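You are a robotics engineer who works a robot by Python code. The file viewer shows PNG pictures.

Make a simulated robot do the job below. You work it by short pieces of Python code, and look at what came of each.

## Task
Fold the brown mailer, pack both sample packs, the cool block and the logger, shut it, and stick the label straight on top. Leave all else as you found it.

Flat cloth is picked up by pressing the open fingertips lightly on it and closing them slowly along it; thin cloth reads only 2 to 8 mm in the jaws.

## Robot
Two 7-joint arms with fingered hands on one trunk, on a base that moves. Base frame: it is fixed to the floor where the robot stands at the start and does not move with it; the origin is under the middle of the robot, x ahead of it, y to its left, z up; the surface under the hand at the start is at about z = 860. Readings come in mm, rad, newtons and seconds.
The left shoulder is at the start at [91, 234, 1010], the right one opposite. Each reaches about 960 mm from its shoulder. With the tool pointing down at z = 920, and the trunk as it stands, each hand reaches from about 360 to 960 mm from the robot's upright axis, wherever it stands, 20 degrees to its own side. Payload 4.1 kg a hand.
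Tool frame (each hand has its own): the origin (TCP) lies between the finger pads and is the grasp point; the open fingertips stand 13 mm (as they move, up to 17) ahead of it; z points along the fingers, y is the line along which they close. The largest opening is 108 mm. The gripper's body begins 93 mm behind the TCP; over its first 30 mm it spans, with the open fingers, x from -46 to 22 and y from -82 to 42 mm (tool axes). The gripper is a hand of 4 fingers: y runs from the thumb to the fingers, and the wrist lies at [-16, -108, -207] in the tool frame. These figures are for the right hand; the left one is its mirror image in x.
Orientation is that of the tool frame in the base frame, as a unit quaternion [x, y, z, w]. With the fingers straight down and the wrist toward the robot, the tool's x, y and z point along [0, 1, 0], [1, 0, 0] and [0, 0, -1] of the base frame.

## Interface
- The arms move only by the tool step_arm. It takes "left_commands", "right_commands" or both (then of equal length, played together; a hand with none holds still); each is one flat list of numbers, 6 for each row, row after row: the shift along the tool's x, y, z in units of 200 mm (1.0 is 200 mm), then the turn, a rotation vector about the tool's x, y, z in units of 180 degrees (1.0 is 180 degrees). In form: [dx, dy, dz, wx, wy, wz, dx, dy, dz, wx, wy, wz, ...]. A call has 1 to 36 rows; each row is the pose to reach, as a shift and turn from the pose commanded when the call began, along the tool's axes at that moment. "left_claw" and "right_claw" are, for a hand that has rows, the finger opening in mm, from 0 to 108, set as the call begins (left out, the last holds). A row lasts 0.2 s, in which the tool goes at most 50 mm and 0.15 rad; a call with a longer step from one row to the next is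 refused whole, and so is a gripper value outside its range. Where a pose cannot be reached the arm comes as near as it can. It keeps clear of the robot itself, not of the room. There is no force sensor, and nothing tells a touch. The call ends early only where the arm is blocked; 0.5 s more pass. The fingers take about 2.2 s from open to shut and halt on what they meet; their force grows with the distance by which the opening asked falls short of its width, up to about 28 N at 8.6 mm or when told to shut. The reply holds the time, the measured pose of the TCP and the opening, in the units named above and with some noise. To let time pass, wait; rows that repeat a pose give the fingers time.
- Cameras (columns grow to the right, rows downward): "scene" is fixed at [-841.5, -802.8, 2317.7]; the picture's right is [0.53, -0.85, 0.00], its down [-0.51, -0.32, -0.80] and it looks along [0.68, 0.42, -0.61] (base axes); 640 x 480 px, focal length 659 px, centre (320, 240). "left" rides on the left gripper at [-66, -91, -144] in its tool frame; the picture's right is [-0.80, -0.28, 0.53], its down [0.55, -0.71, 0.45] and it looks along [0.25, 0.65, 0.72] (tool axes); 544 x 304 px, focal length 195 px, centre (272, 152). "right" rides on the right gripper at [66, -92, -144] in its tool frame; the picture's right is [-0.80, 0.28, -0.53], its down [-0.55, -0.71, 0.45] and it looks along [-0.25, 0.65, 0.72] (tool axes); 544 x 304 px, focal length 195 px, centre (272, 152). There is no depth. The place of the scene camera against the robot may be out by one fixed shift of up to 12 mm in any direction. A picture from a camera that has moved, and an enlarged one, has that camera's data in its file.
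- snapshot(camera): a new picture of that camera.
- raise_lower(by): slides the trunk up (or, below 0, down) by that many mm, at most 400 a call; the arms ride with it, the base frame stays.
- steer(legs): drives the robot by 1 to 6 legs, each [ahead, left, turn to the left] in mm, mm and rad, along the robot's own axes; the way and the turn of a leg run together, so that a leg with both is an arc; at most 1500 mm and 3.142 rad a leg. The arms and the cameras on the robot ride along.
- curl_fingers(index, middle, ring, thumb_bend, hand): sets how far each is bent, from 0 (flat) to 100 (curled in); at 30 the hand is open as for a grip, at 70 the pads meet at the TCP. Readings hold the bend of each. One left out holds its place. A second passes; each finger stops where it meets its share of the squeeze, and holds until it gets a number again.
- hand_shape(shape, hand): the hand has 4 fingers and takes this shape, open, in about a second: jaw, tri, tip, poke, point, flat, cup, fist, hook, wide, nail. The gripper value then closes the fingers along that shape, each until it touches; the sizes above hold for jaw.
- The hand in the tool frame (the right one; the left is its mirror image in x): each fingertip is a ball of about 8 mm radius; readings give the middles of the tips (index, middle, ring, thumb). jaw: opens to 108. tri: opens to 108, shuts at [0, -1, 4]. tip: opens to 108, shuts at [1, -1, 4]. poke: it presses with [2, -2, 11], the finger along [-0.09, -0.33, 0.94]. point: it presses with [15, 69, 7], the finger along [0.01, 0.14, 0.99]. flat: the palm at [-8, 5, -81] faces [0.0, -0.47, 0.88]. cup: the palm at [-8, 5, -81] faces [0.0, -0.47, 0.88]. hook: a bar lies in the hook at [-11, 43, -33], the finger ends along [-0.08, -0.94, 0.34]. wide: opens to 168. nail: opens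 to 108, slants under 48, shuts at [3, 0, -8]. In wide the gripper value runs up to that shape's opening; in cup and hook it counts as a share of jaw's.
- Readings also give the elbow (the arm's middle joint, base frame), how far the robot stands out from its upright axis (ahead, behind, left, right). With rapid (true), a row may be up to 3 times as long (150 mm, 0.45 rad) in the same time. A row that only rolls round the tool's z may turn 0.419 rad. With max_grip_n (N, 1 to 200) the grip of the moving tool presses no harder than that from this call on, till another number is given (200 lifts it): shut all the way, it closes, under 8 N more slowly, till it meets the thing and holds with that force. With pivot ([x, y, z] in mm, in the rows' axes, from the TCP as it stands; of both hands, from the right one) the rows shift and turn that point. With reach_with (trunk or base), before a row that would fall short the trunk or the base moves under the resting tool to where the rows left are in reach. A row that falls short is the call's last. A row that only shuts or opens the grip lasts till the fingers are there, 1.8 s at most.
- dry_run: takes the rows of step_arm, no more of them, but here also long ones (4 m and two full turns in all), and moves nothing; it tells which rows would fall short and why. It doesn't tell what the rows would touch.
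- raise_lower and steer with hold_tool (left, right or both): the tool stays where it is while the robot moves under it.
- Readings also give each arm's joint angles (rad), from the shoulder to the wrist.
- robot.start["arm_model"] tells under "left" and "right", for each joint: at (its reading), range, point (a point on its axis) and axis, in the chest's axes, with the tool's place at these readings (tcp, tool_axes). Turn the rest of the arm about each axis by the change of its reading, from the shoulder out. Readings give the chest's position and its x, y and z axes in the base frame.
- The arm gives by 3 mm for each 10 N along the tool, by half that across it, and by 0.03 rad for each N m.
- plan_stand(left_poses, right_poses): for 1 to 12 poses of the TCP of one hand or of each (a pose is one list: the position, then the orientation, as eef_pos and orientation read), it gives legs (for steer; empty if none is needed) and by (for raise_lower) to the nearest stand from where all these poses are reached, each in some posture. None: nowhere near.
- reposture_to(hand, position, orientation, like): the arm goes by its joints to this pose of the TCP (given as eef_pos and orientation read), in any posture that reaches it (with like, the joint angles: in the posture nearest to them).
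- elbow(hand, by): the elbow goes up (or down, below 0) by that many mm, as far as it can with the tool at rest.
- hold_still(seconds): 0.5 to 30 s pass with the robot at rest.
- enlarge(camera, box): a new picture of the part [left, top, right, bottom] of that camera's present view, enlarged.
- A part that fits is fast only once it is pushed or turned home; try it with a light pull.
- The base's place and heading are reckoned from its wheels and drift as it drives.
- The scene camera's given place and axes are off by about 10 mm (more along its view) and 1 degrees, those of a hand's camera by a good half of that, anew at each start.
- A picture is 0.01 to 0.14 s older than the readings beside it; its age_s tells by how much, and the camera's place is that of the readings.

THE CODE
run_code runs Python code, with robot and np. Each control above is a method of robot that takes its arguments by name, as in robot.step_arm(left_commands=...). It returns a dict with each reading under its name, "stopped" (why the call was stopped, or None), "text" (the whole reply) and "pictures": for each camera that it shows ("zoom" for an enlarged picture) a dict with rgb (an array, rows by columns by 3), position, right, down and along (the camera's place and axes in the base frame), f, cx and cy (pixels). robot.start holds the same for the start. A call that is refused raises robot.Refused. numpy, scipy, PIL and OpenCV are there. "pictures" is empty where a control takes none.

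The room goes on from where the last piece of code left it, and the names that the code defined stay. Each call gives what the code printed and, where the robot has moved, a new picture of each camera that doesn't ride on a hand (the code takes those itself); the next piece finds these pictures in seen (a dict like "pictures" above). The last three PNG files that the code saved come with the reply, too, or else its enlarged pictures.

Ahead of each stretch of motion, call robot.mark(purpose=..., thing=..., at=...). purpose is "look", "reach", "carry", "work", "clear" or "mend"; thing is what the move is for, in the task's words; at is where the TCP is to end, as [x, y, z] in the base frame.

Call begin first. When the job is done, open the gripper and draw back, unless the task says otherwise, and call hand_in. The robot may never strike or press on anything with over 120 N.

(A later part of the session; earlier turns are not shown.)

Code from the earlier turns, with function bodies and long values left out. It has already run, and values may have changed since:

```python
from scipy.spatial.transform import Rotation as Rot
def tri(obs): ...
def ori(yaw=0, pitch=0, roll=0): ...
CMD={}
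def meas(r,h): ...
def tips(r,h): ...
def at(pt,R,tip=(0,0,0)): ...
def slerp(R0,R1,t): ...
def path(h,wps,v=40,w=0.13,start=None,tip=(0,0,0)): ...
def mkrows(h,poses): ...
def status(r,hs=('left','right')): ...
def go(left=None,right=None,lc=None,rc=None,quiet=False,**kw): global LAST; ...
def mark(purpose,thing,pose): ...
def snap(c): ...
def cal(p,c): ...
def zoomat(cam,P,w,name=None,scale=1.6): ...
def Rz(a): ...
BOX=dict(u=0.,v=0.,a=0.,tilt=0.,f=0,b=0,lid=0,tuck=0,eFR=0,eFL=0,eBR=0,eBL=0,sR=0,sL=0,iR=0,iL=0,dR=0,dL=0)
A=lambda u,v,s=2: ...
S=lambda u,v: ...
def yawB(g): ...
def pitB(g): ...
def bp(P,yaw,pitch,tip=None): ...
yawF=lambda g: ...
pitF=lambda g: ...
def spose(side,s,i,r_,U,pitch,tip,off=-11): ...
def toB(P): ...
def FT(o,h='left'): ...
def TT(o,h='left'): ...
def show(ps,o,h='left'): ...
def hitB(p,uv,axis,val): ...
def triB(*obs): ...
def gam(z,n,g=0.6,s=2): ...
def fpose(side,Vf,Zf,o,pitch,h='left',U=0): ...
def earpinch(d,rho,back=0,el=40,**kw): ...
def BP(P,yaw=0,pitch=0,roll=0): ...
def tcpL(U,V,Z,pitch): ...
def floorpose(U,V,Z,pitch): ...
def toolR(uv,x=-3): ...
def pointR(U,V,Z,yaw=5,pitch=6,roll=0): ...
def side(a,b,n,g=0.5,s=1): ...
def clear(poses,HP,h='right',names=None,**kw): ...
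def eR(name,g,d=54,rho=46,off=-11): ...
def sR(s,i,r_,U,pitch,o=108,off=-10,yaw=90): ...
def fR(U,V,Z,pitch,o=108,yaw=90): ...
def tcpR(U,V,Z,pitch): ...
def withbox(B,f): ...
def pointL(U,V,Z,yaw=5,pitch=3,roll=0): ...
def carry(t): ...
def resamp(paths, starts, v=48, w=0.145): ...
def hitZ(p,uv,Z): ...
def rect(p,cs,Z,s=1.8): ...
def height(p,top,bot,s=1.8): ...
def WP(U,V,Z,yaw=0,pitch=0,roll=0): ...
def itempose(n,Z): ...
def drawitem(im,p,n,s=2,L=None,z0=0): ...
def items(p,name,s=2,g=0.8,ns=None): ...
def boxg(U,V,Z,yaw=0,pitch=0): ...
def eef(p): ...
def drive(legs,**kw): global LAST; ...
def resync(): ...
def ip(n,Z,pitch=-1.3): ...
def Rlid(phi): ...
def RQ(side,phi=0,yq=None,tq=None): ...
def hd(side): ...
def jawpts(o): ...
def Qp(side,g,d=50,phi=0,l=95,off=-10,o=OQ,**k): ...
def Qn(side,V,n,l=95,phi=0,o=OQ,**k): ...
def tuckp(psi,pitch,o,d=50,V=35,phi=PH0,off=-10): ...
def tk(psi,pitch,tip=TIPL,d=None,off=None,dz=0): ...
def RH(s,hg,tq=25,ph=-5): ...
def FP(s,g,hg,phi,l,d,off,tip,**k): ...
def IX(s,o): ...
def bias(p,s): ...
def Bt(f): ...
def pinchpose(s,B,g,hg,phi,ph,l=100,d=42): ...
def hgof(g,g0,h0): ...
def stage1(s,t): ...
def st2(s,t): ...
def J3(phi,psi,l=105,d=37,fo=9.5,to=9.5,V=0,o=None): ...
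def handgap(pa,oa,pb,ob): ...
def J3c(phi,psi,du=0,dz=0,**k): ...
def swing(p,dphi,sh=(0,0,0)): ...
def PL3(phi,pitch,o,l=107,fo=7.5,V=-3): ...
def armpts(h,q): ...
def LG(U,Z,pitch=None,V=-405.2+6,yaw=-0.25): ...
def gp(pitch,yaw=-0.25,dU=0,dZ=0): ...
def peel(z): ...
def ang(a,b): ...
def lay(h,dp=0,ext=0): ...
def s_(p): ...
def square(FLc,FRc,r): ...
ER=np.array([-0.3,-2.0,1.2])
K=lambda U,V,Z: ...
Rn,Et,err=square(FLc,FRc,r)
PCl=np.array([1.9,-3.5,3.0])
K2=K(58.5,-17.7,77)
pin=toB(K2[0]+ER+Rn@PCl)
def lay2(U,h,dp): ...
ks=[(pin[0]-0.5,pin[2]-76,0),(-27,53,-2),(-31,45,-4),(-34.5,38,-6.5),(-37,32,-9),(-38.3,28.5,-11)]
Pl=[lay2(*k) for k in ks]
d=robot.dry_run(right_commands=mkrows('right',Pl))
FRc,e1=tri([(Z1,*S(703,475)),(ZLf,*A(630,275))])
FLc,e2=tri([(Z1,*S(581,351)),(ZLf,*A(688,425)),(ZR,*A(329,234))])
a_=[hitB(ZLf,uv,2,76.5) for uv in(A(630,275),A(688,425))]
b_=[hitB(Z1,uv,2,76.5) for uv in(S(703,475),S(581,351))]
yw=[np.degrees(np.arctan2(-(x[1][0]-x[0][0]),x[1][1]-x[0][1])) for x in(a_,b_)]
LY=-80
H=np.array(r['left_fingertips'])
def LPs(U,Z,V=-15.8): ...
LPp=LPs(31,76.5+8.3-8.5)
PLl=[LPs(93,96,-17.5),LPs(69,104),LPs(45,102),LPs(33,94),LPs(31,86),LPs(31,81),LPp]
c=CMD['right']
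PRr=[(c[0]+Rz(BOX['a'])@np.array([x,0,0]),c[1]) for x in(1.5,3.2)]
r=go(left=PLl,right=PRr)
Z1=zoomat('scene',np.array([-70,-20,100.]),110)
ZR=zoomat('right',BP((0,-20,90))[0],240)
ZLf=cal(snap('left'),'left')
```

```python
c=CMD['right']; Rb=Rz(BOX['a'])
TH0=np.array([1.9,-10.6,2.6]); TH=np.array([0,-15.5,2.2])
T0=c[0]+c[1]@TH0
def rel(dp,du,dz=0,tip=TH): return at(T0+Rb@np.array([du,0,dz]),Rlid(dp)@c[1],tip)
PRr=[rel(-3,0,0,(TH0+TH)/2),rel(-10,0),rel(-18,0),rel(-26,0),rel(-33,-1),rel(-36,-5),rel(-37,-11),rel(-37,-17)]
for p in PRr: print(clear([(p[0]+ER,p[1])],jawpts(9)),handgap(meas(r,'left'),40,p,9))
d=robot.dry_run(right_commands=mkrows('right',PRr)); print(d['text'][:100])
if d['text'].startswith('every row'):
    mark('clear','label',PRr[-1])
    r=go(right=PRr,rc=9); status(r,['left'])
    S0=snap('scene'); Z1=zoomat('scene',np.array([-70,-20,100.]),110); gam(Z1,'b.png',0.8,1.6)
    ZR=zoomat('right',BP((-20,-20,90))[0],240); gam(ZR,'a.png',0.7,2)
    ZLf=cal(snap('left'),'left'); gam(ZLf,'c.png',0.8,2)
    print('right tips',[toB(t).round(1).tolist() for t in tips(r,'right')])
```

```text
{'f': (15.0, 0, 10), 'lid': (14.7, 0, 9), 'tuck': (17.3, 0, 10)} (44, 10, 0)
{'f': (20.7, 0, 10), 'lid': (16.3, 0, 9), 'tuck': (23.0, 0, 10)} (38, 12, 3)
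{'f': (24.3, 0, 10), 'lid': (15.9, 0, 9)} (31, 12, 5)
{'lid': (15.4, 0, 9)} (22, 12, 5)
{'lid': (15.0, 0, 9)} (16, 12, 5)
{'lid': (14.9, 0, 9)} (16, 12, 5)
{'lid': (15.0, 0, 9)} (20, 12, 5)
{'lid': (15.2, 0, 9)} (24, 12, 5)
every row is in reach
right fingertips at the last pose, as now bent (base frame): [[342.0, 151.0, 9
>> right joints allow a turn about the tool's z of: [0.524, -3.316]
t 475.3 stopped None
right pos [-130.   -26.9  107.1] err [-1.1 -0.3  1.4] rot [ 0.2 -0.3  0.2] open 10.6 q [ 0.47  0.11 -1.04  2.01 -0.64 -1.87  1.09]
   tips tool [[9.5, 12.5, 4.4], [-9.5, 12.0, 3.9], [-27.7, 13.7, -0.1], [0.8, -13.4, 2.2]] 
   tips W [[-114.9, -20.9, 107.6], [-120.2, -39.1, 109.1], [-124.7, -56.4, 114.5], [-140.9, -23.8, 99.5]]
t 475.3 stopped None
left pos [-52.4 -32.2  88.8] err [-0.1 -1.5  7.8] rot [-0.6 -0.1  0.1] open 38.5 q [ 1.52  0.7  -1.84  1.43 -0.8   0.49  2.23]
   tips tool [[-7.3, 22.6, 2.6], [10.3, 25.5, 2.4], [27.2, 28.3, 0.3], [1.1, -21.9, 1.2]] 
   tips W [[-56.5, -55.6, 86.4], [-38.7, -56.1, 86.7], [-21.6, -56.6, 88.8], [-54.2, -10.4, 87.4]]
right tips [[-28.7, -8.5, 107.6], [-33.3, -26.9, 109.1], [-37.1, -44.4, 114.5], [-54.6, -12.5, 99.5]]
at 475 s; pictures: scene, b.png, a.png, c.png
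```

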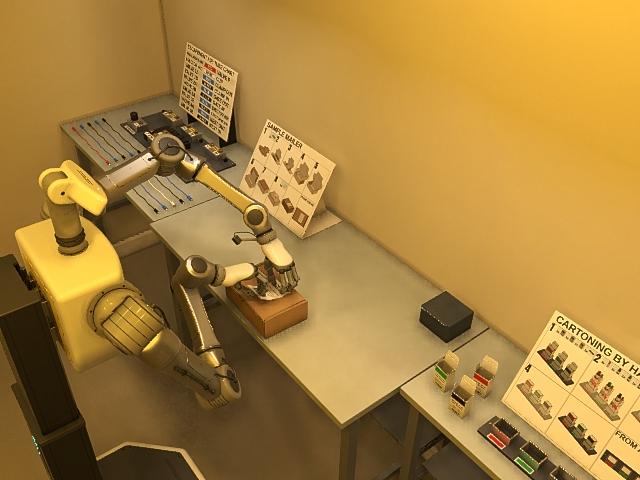

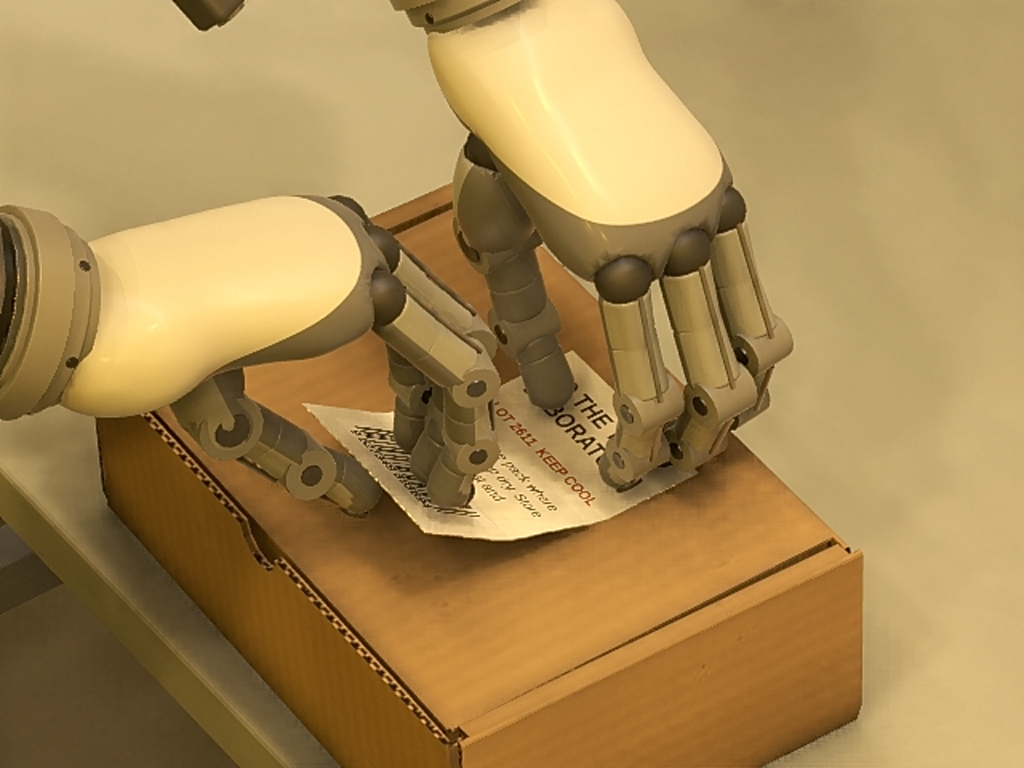

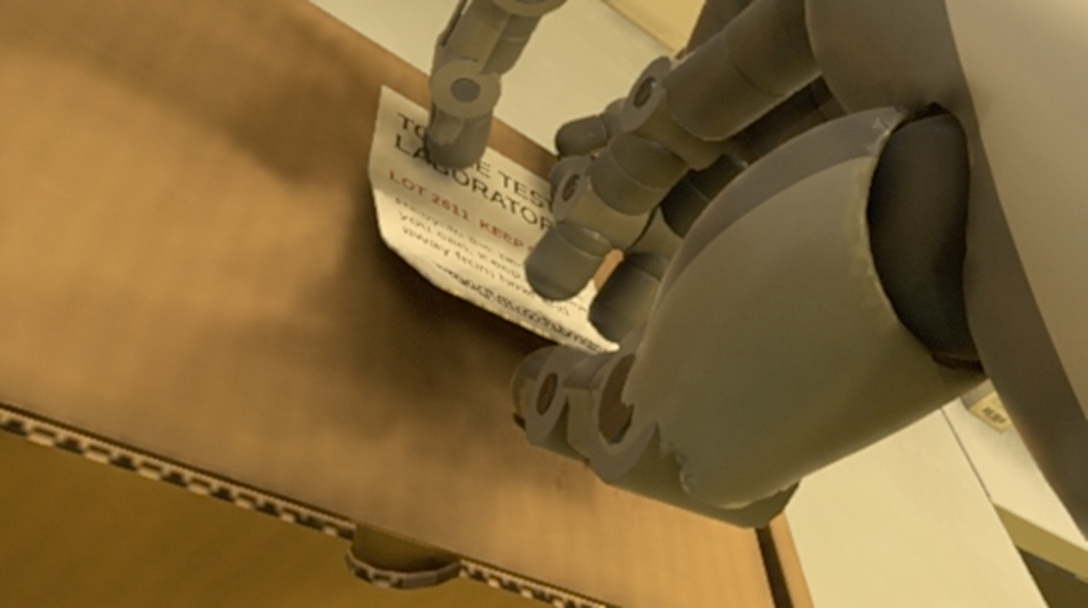

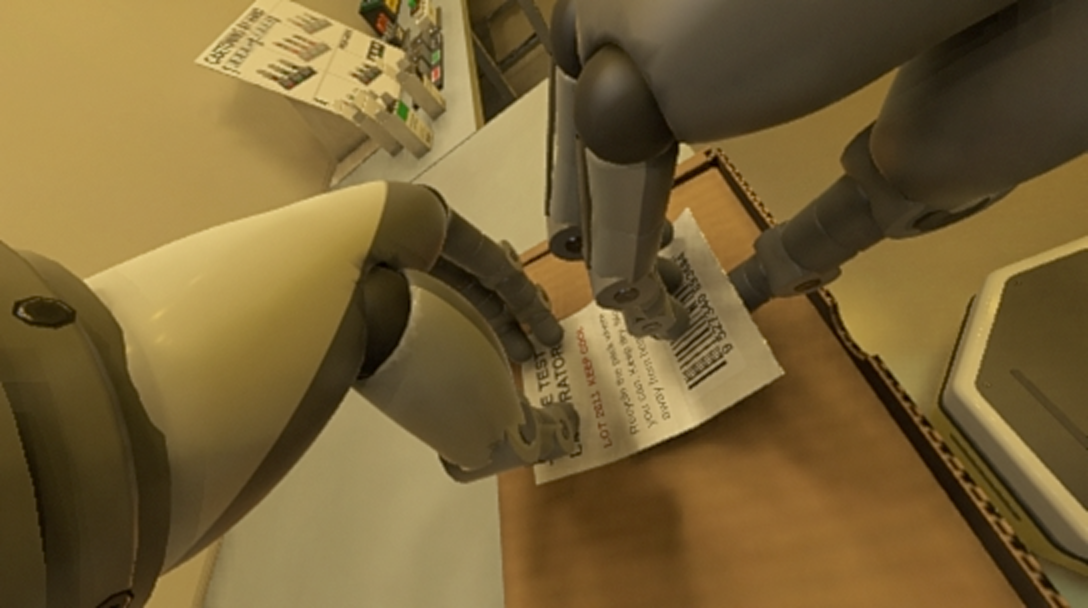

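```python
tp=tips(r,'right')
Z2=zoomat('scene',tp[3]+[12,0,3],44); gam(Z2,'a.png',0.7,1.6)
ZR2=zoomat('right',tp[3]+[8,12,3],100); gam(ZR2,'b.png',0.6,2)
ZL3=zoomat('left',tp[3]+[10,0,8],100); gam(ZL3,'c.png',0.7,2)
NLc,e=tri([(Z1,*S(303,405)),(ZLf,*A(784,375)),(ZR,*A(382,240))]); NRc,e2=tri([(Z1,*S(425,532)),(ZLf,*A(689,208))]); FLc,e3=tri([(Z1,*S(572,351)),(ZLf,*A(538,484)),(ZR,*A(383,86))])
print(toB(NLc).round(1),np.round(e,1),toB(NRc).round(1),np.round(e2,1),toB(FLc).round(1),np.round(e3,1),hitB(Z1,S(697,474),2,77),hitB(Z1,S(572,351),2,77))
print('walls scene',[hitB(Z1,uv,2,76) for uv in(S(862,553),S(462,742))])
```

```text
[-49.8  26.7 105.7] [2.9 4.9 6.5] [-51.5 -53.5 107. ] [0.9 0.9] [53.7 23.5 76. ] [0.8 1.1 0.5] [ 54.6 -53.1  77. ] [53.9 22.6 77. ]
walls scene [array([  78.6, -114.9,   76. ]), array([ -75.6, -114.1,   76. ])]
at 475 s; pictures: a.png, b.png, c.png
```

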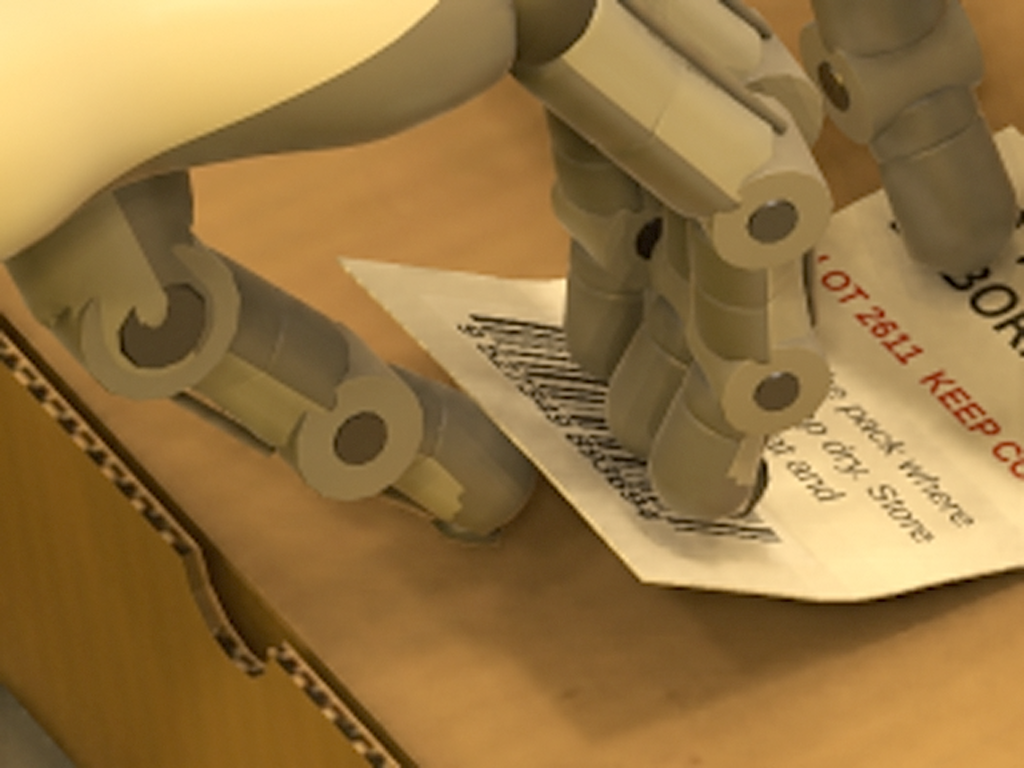

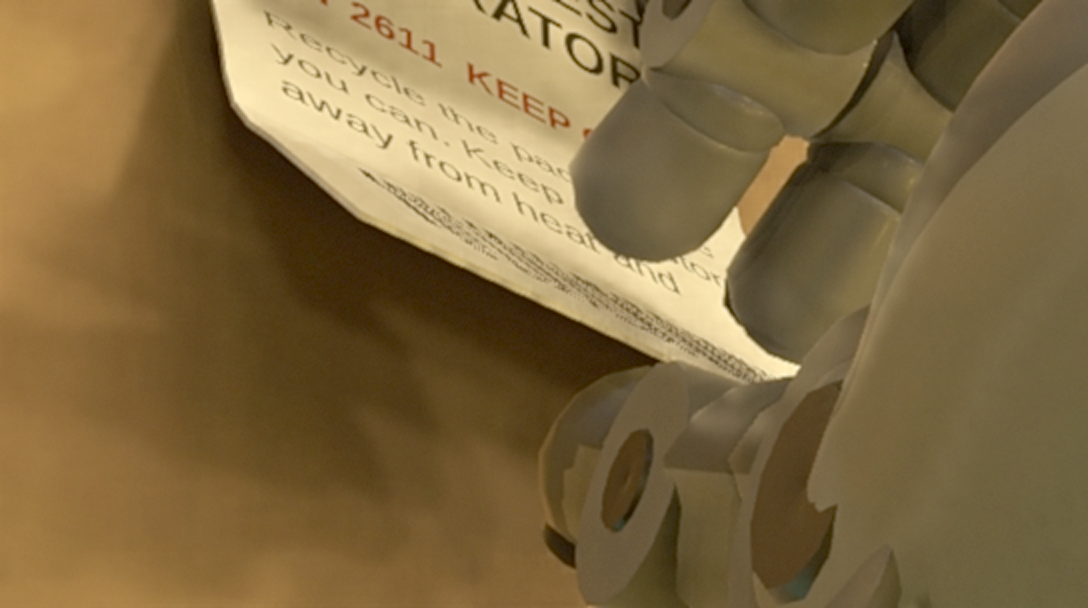

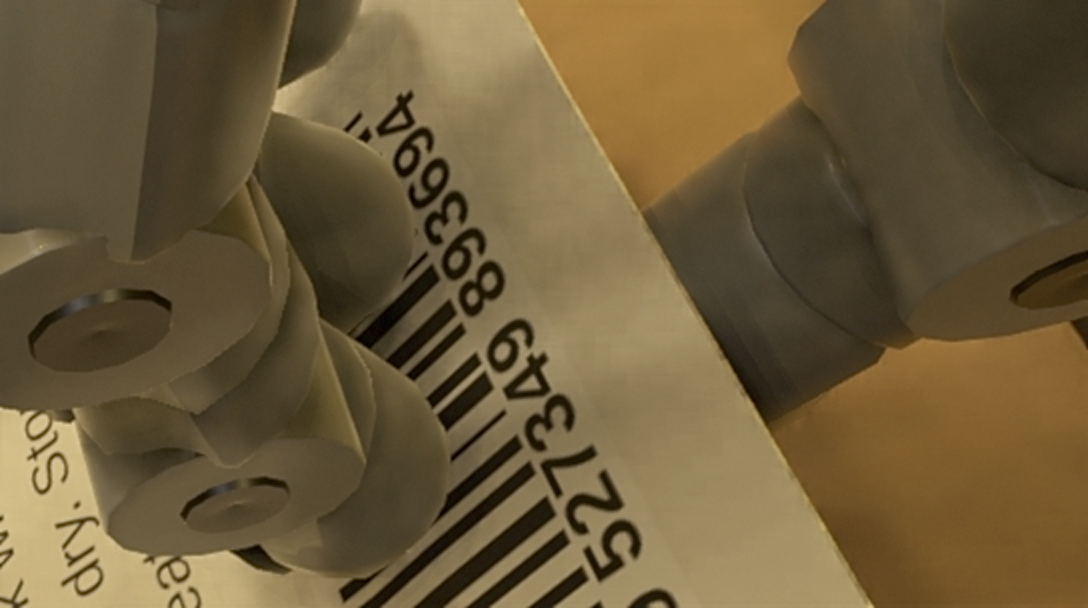

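```python
BOX.update(u=BOX['u']-0.0)
c=CMD['right']; o=17
Rf=ori(BOX['a'],-7,0); FTp=np.array([0,7.5+o/2,4.3]); THp=np.array([0,-(7.5+o/2)-2,2.4])
def RPs(U,Z,R=Rf,V=-16.5): 
    p=at(BP((U,V,Z))[0],R,FTp); return (p[0]-np.array([-0.6,-1.3,1.2]),R)
ks=[(-31,104,0.2),(-33,99,0.4),(-35,94,0.6),(-37,89.5,0.8),(-38.5,85.5,1),(-39,81.5,1),(-39,77.5,1)]
PRr=[RPs(U,Z,slerp(c[1],Rf,g)) for U,Z,g in ks]
for p in PRr: print(toB(p[0]+p[1]@THp+[-0.6,-1.3,1.2]).round(1),clear([(p[0]+ER,p[1])],jawpts(o)),handgap(meas(r,'left'),40,p,o))
d=robot.dry_run(right_commands=mkrows('right',PRr)); print(d['text'][:300])
print(np.degrees(np.linalg.norm(Rot.from_matrix(Rf@c[1].T).as_rotvec())))
```

```text
[-63.6 -11.5  95.4] {'f': (16.6, 0, 9), 'lid': (11.6, 0, 9), 'tuck': (17.3, 0, 9)} (21, 12, 5)
[-66.5 -12.6  94.1] {'f': (13.5, 0, 9), 'lid': (9.9, 0, 9), 'tuck': (14.4, 0, 9)} (20, 12, 5)
[-68.9 -13.8  92.7] {'f': (10.6, 0, 9), 'lid': (8.2, 0, 9), 'tuck': (11.8, 0, 9)} (17, 12, 7)
[-70.9 -15.1  91.9] {'f': (8.4, 0, 9), 'lid': (4.4, 0, 0), 'tuck': (9.8, 0, 9)} (13, 12, 7)
[-72.  -16.5  91.5] {'f': (7.1, 0, 9), 'lid': (0.7, 0, 1), 'tuck': (8.7, 0, 9)} (10, 12, 7)
[-72.5 -16.5  87.5] {'f': (3.9, 0, 9), 'lid': (-3.3, 0, 1), 'tuck': (4.8, 0, 9)} (11, 7, 8)
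[-72.5 -16.5  83.5] {'f': (1.7, 0, 9), 'lid': (-7.3, 0, 1), 'tuck': (1.3, 0, 9)} (12, 7, 8)
every row is in reach
right fingertips at the last pose, as now bent (base frame): [[338.0, 154.0, 938.0], [332.0, 137.0, 938.0], [326.0, 119.0, 942.0], [312.0, 155.0, 942.0]]
33.149882649276435
at 475 s; pictures: scene
```

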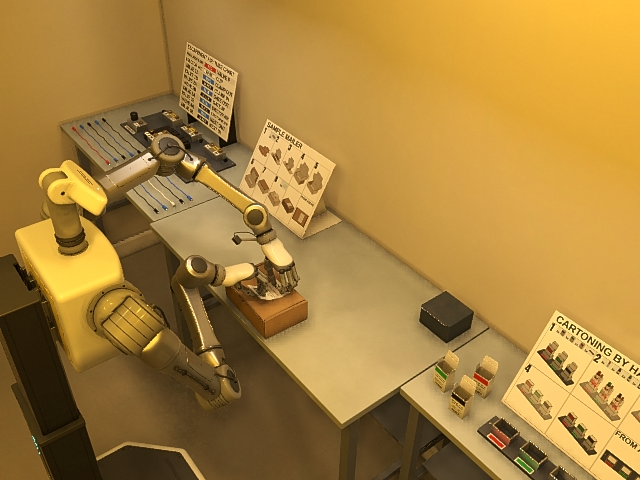

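```python
o=14
Rf=ori(BOX['a'],-5,0); FTp=np.array([0,7.5+o/2,4.3]); THp=np.array([0,-(7.5+o/2)-1,2.4])
def RPs(U,Z,R=None,V=-16.5): 
    R=Rf if R is None else R
    p=at(BP((U,V,Z))[0],R,FTp); return (p[0]-np.array([-0.6,-1.3,1.2]),R)
ks=[(-30.5,103,0.2),(-32,98,0.4),(-34,93.5,0.6),(-36.5,89,0.8),(-39,85,1),(-40.5,81,1),(-41,77.5,1)]
PRr=[RPs(U,Z,slerp(c[1],Rf,g)) for U,Z,g in ks]
print([toB(p[0]+p[1]@THp+[-0.6,-1.3,1.2]).round(1).tolist() for p in PRr],min(handgap(meas(r,'left'),40,p,o) for p in PRr))
mark('work','label',PRr[-1])
r=go(right=PRr,rc=o,max_grip_n=20); status(r,['left'])
S0=snap('scene'); Z1=zoomat('scene',np.array([-70,-20,100.]),110); gam(Z1,'b.png',0.8,1.6)
ZR=zoomat('right',BP((-20,-20,80))[0],240); gam(ZR,'a.png',0.7,2)
ZLf=cal(snap('left'),'left'); gam(ZLf,'c.png',0.8,2)
print('right tips',[toB(t).round(1).tolist() for t in tips(r,'right')])
```

```text
[[-59.3, -12.1, 95.5], [-61.5, -13.1, 93.5], [-63.9, -14.1, 92.0], [-66.5, -15.3, 90.5], [-68.7, -16.5, 89.5], [-70.2, -16.5, 85.5], [-70.7, -16.5, 82.0]] (11, 12, 7)
>> right joints allow a turn about the tool's z of: [0.0, -2.967]
t 477.2 stopped None
right pos [-141.3  -27.9   86.9] err [-0.4 -1.4  5.1] rot [-0.  -0.3  0.4] open 15.0 q [ 0.51  0.08 -0.76  2.08 -0.04 -2.01  0.91]
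   tips tool [[7.9, 11.1, 3.3], [-10.6, 14.3, 3.9], [-28.2, 16.1, -0.7], [0.1, -15.7, 3.1]] 
   tips W [[-130.3, -20.4, 82.7], [-127.8, -39.0, 81.8], [-126.2, -56.6, 86.3], [-157.2, -27.2, 85.1]]
t 477.2 stopped None
left pos [-52.4 -32.1  88.7] err [-0.1 -1.4  7.7] rot [-0.5 -0.2  0.1] open 38.6 q [ 1.52  0.7  -1.84  1.43 -0.8   0.49  2.23]
   tips tool [[-7.3, 22.6, 2.6], [10.3, 25.5, 2.4], [27.2, 28.3, 0.3], [1.1, -21.9, 1.2]] 
   tips W [[-56.6, -55.6, 86.3], [-38.7, -56.0, 86.6], [-21.6, -56.5, 88.8], [-54.3, -10.3, 87.3]]
right tips [[-44.1, -8.6, 82.7], [-40.9, -27.1, 81.8], [-38.6, -44.7, 86.3], [-70.8, -16.6, 85.1]]
at 477 s; pictures: scene, b.png, a.png, c.png
```

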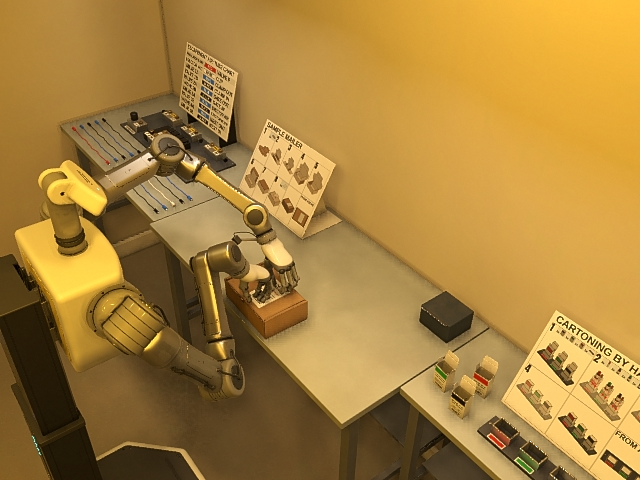

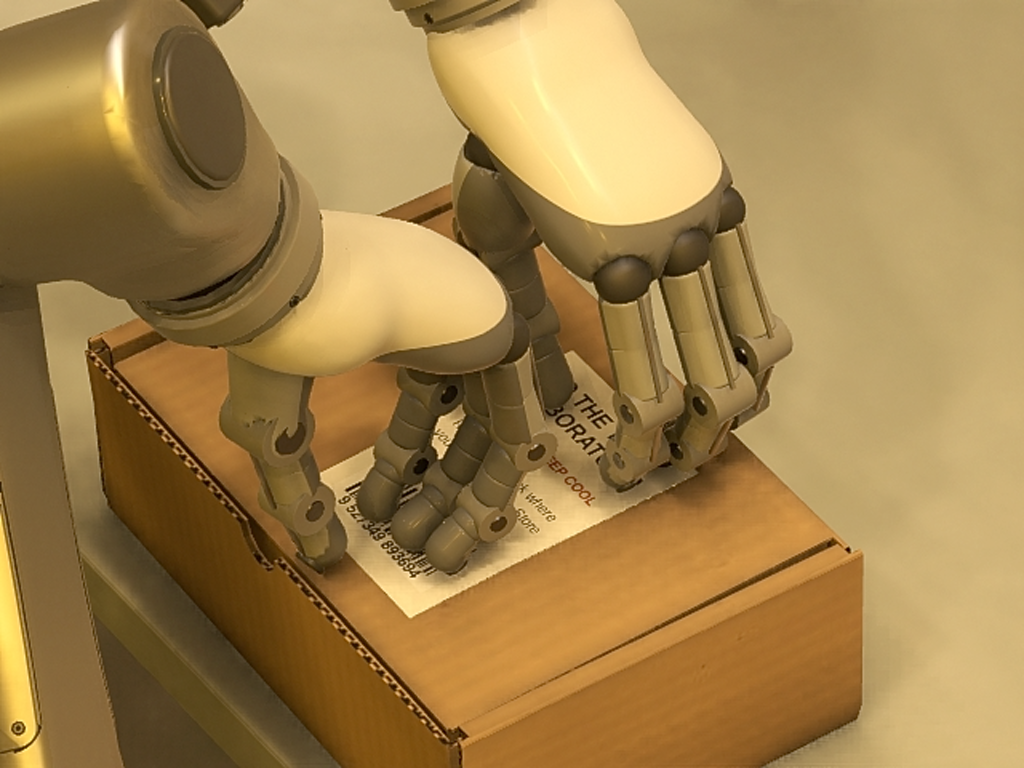

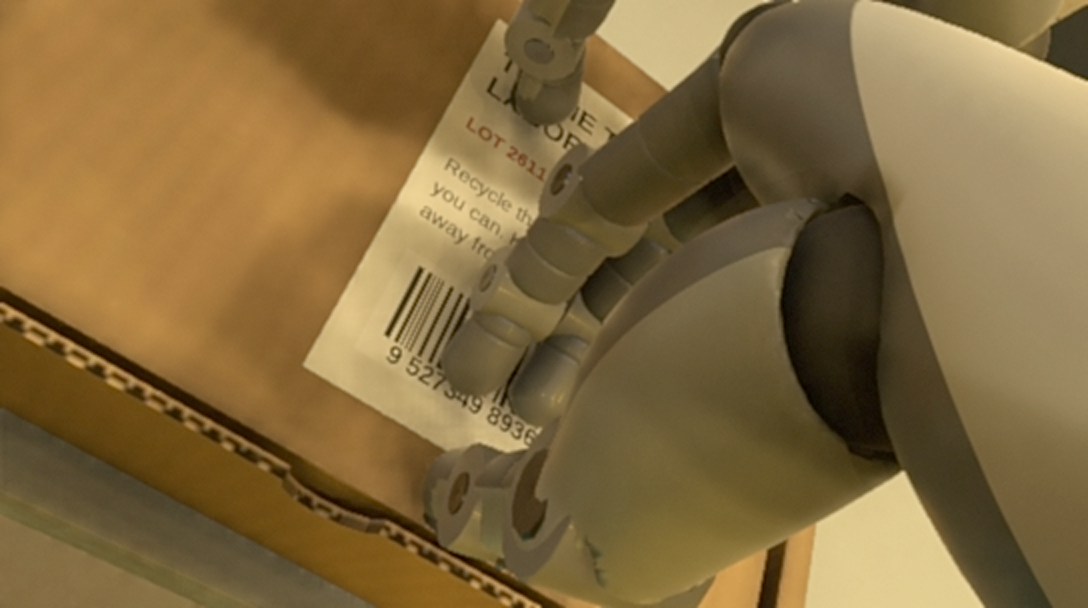

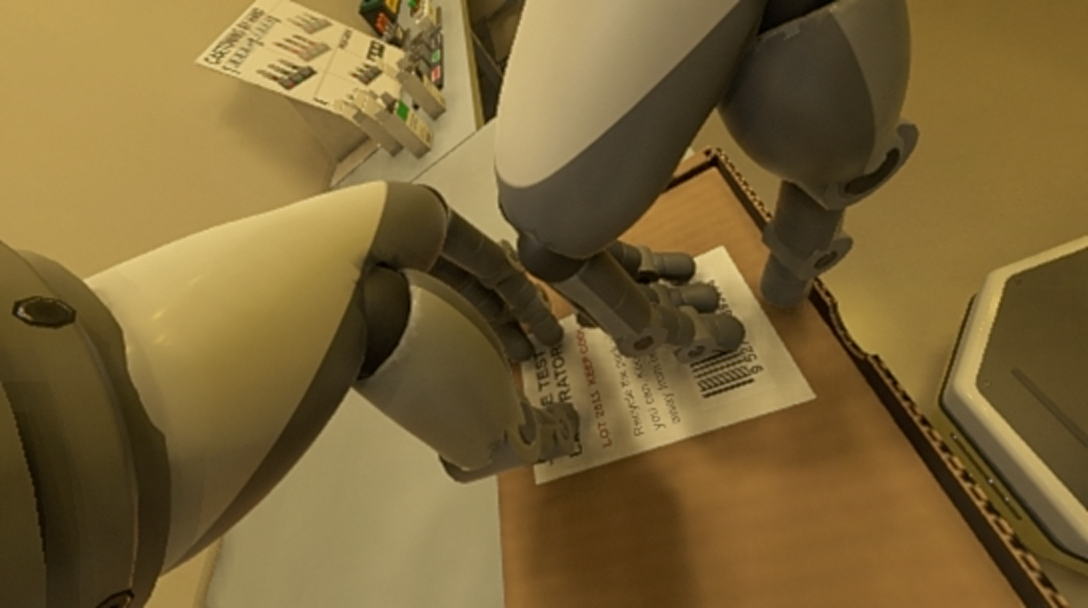

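```python
def lidZ(U): return 76.3+(U-50)*0.025
def onlid(p,uv):
    X=hitB(p,uv,2,75.5); return hitB(p,uv,2,lidZ(X[0]))
sc={n:onlid(Z1,uv) for n,uv in dict(NR=S(410,617),FR=S(697,474),FL=S(572,351)).items()}
lc_={n:onlid(ZLf,uv) for n,uv in dict(NL=A(816,398),NR=A(722,246),FL=A(538,484)).items()}
rc_={n:onlid(ZR,uv) for n,uv in dict(NL=A(303,365),FL=A(500,20)).items()}
print(sc,lc_,rc_,sep='\n')
yaw=lambda a,b: round(float(np.degrees(np.arctan2(b[1]-a[1],b[0]-a[0]))),1)
print('label yaw',yaw(sc['NR'],sc['FR']),yaw(lc_['NL'],lc_['FL']),yaw(rc_['NL'],rc_['FL']))
w=[hitB(Z1,uv,2,76) for uv in(S(462,742),S(862,553),S(88,343))]; print(w,'box yaw',yaw(w[0],w[1]),yaw(w[0],w[2])-90)
c=CMD['right']; REST=WP(-90,-300,165,-5,40)
R1=(c[0]+[-1,0,22],c[1]); R2=(c[0]+[-12,-50,55],slerp(c[1],REST[1],0.15))
PRr=[(c[0]+[0,0,9],c[1]),R1]+path('right',[R2,REST],v=42,start=R1)
LY=-77
def LPs(U,Z,V=-15.5): 
    p=BP((U+3.3,V,Z+3.6),LY,2); return (p[0]+[-0.2,1.0,0.8],p[1])
zc=lambda U: 85.8+(U-45)*0.027
PLl=[CMD['left']]*2+[LPs(31,86),LPs(29,97),LPs(12,104),LPs(-15,104),LPs(-38,100),LPs(-48,92),LPs(-50,84),LPs(-50,zc(-50)-3.5),LPs(-50,zc(-50)-6.5)]
n=max(len(PLl),len(PRr)); PLl+= [PLl[-1]]*(n-len(PLl)); print(len(PRr),n)
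print([handgap(a,30,b,30)[0] for a,b in zip(PLl,PRr+[PRr[-1]]*n)])
d=robot.dry_run(left_commands=mkrows('left',PLl),right_commands=mkrows('right',PRr+[PRr[-1]]*(n-len(PRr)))); print(d['text'][:300])
```

```text
{'NR': array([-58.1, -54. ,  73.6]), 'FR': array([ 55. , -52.6,  76.4]), 'FL': array([54.3, 23.1, 76.4])}
{'NL': array([-60.6,  22.6,  73.5]), 'NR': array([-59.3, -53.2,  73.6]), 'FL': array([52.2, 24.3, 76.4])}
{'NL': array([-61.4,  21.3,  73.5]), 'FL': array([52.6, 22.7, 76.4])}
label yaw 0.7 0.9 0.7
[array([ -75.6, -114.1,   76. ]), array([  78.6, -114.9,   76. ]), array([-79. , 120.6,  76. ])] box yaw -0.3 0.7999999999999972
10 11
[12, 10, 15, 21, 20, 47, 87, 122, 139, 160, 161]
every row is in reach
left fingertips at the last pose, as now bent (base frame): [[321.0, 126.0, 938.0], [338.0, 121.0, 938.0], [356.0, 116.0, 941.0], [337.0, 169.0, 939.0]]
right fingertips at the last pose, as now bent (base frame): [[293.0, -122.0, 1031.0], [287.0, -139.0, 1033.0], [280.0, -156.
at 477 s; pictures: scene
```

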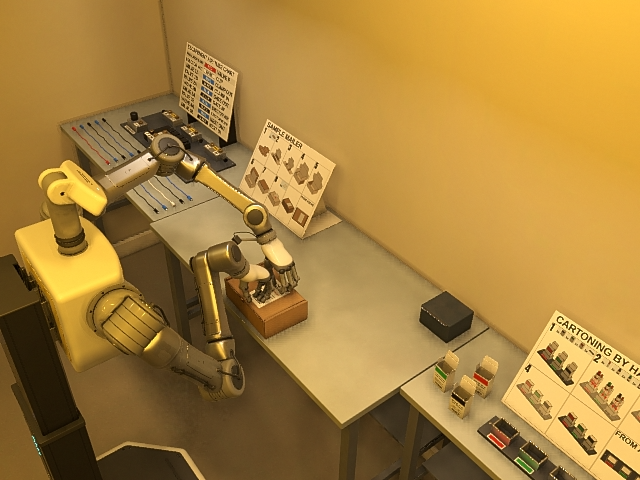

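```python
c=CMD['right']
R1=(c[0]+[-6,0,24],c[1]); R2=(c[0]+[-20,-50,55],slerp(c[1],REST[1],0.15))
PRr=[(c[0]+[0,0,10],c[1]),R1]+path('right',[R2,REST],v=42,start=R1)
mark('clear','label',REST)
r=go(right=PRr)
S0=snap('scene'); Z1=zoomat('scene',np.array([-80,-20,80.]),110); gam(Z1,'b.png',0.8,1.6)
ZLf=cal(snap('left'),'left'); gam(ZLf,'c.png',0.8,2)
```

```text
>> right joints allow a turn about the tool's z of: [1.92, -5.934]
t 480.6 stopped None
right pos [ -89.  -302.2  167.9] err [ 1.  -2.2  2.9] rot [ 0.2 -0.2  0.3] open 14.0 q [ 0.31  1.14 -0.87  2.32 -0.46 -1.18  1.58]
   tips tool [[8.0, 15.1, 4.7], [-10.0, 14.4, 4.4], [-28.2, 16.1, -0.7], [0.3, -15.3, 2.7]] 
   tips W [[-73.8, -295.5, 174.1], [-76.1, -313.3, 173.8], [-79.5, -331.3, 178.7], [-98.9, -301.0, 156.0]]
at 481 s; pictures: scene, b.png, c.png
```

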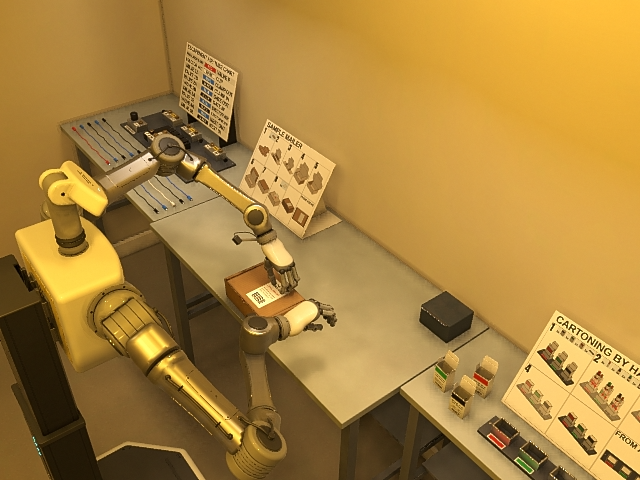

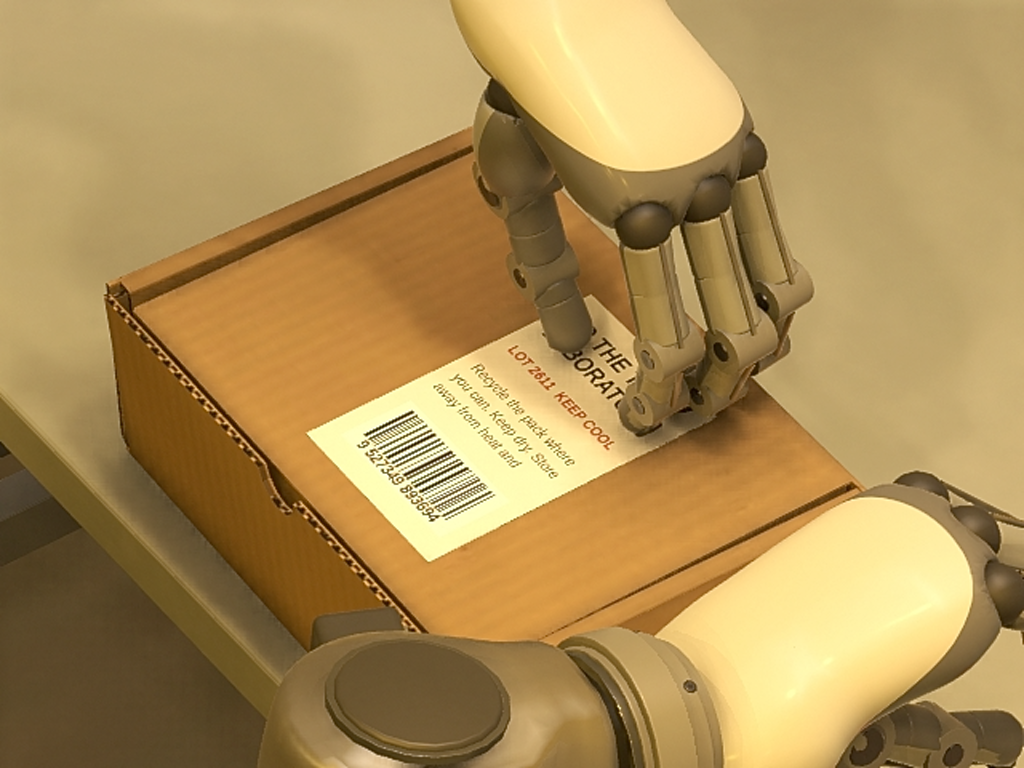

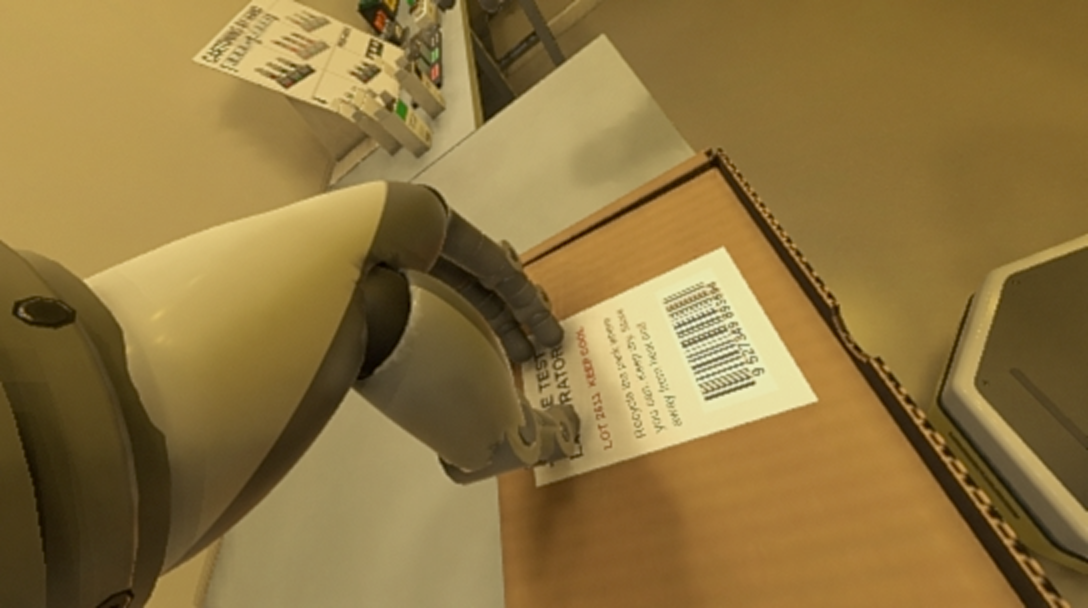

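```python
PLl=[LPs(31,87),LPs(27,97),LPs(8,103),LPs(-20,102),LPs(-42,97),LPs(-49,89),LPs(-50,zc(-50)-2),LPs(-50,zc(-50)-6.5)]
ST=[LPs(u,zc(u)-6.5) for u in(-46,-40,-34)]
mark('work','label',ST[-1])
r=go(left=PLl+ST,lc=27)
S0=snap('scene'); Z1=zoomat('scene',np.array([-80,-20,80.]),110); gam(Z1,'b.png',0.8,1.6)
ZLf=cal(snap('left'),'left'); gam(ZLf,'c.png',0.8,2)
print('left tips',[toB(t).round(1).tolist() for t in tips(r,'left')])
```

```text
>> left joints allow a turn about the tool's z of: [6.283, -0.349]
t 483.2 stopped None
left pos [-118.7  -29.    88.9] err [-1.4 -2.2  7.3] rot [0.5 0.5 0.3] open 27.0 q [ 1.62  0.76 -2.    1.7  -0.9   0.25  2.45]
   tips tool [[-8.7, 21.0, 3.3], [10.2, 20.4, 3.9], [27.5, 21.2, 0.0], [0.9, -20.9, 3.3]] 
   tips W [[-123.3, -51.4, 86.2], [-104.8, -47.2, 85.4], [-87.7, -44.6, 89.3], [-121.8, -8.4, 85.1]]
left tips [[-35.8, -39.3, 86.2], [-17.6, -34.4, 85.4], [-0.6, -31.1, 89.3], [-36.2, 3.7, 85.1]]
at 483 s; pictures: scene, b.png, c.png
```

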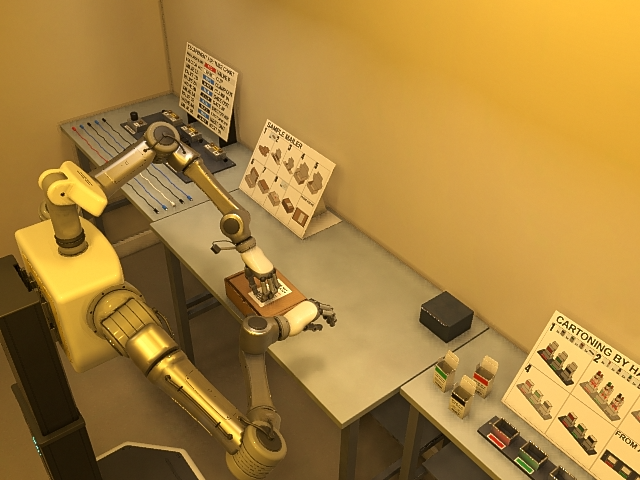

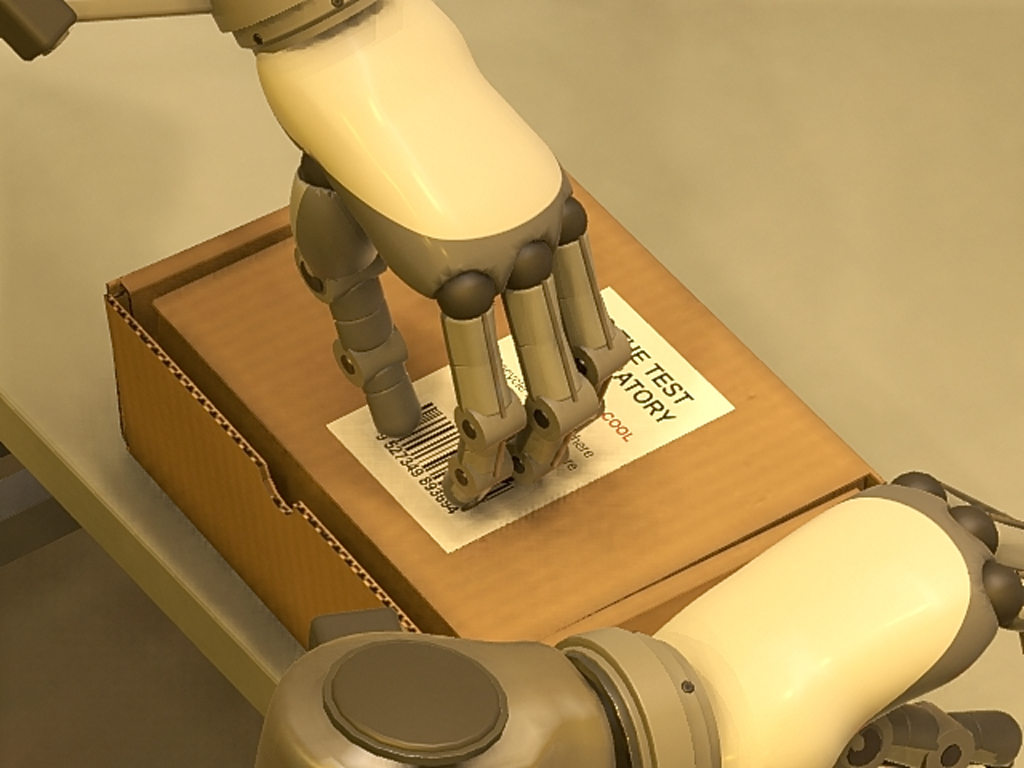

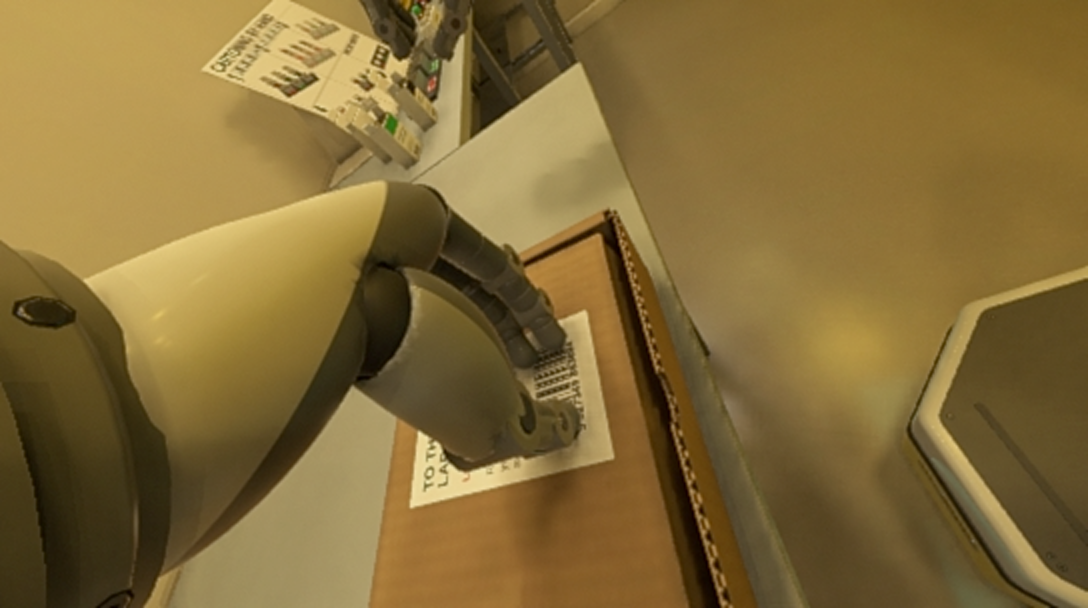

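```python
ST=[LPs(u,zc(u)-6.5) for u in(-38,-43,-48,-51)]
mark('mend','lid of the mailer',ST[-1])
r=go(left=ST)
S0=snap('scene'); Z1=zoomat('scene',np.array([-80,-20,80.]),110); gam(Z1,'b.png',0.8,1.6)
ZLf=cal(snap('left'),'left'); gam(ZLf,'c.png',0.8,2)
print('left tips',[toB(t).round(1).tolist() for t in tips(r,'left')])
```

```text
>> left joints allow a turn about the tool's z of: [6.283, -2.269]
t 484.5 stopped None
left pos [-129.7  -27.8   87.6] err [ 4.7 -1.7  6.5] rot [ 0.4 -0.3  0.1] open 27.9 q [ 1.66  0.76 -2.05  1.74 -0.92  0.2   2.49]
   tips tool [[-8.7, 21.0, 3.3], [10.2, 20.4, 3.9], [27.5, 21.2, 0.0], [0.9, -20.9, 3.3]] 
   tips W [[-134.3, -50.2, 84.9], [-115.8, -46.1, 84.4], [-98.7, -43.5, 88.4], [-132.7, -7.2, 83.7]]
left tips [[-46.9, -38.6, 84.9], [-28.6, -33.7, 84.4], [-11.6, -30.5, 88.4], [-47.0, 4.4, 83.7]]
at 484 s; pictures: scene, b.png, c.png
```

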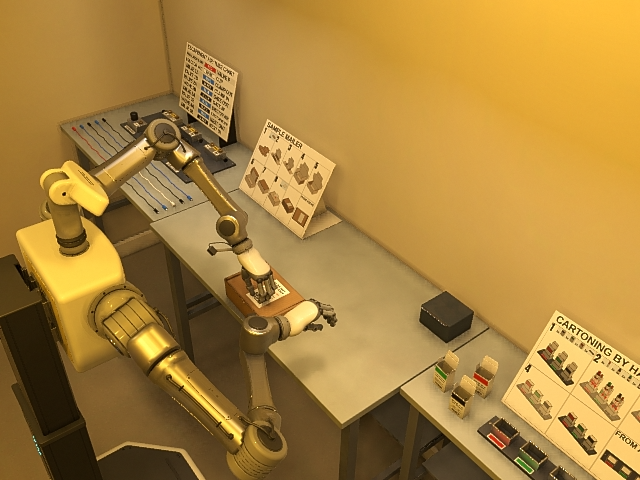

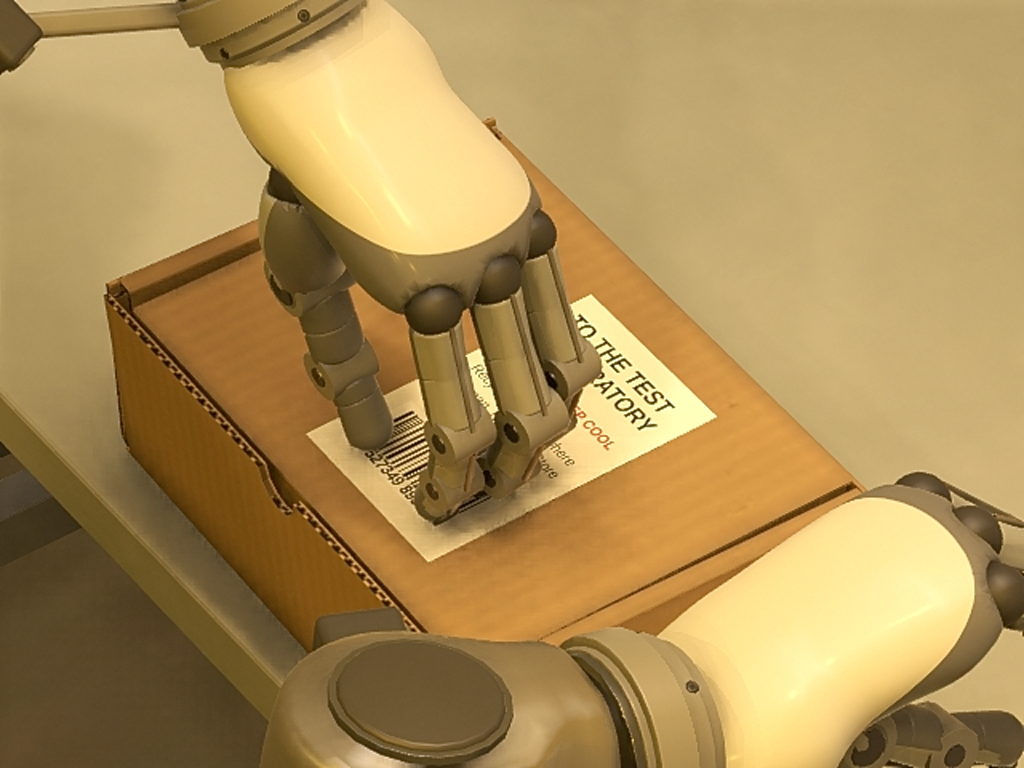

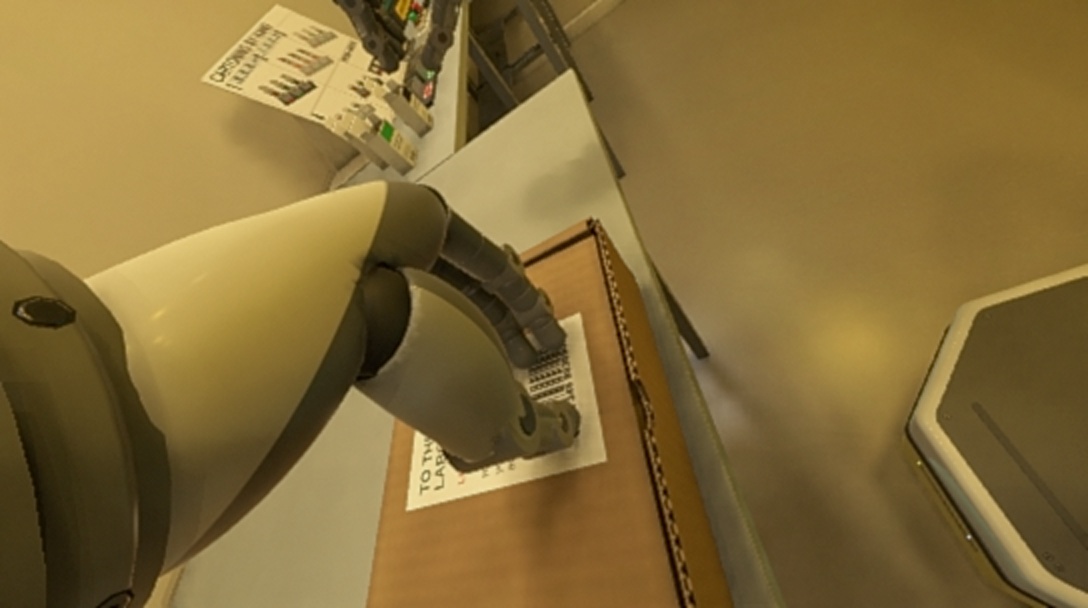

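```python
PLl=[LPs(-49.5,82),LPs(-47,92),LPs(-32,99),LPs(-12,98),LPs(-4,90),LPs(-3,zc(-3)-2),LPs(-3,zc(-3)-5.5),LPs(-3,zc(-3)-7.5)]
mark('work','label',PLl[-1])
r=go(left=PLl)
S0=snap('scene'); Z1=zoomat('scene',np.array([-80,-20,80.]),110); gam(Z1,'b.png',0.8,1.6)
ZLf=cal(snap('left'),'left'); gam(ZLf,'c.png',0.8,2)
print('left tips',[toB(t).round(1).tolist() for t in tips(r,'left')])
```

```text
>> left joints allow a turn about the tool's z of: [6.283, -0.524]
t 486.4 stopped None
left pos [-86.2 -29.3  89.4] err [ 0.2 -1.2  8. ] rot [0.5 0.1 0.1] open 29.3 q [ 1.58  0.74 -1.94  1.59 -0.84  0.34  2.35]
   tips tool [[-8.7, 21.0, 3.3], [10.2, 20.4, 3.9], [27.5, 21.2, 0.0], [0.7, -22.0, 3.6]] 
   tips W [[-90.8, -51.6, 86.6], [-72.3, -47.5, 86.0], [-55.2, -44.9, 90.0], [-89.6, -7.6, 85.2]]
left tips [[-3.4, -38.2, 86.6], [14.9, -33.3, 86.0], [31.9, -30.1, 90.0], [-3.9, 5.8, 85.2]]
at 486 s; pictures: scene, b.png, c.png
```

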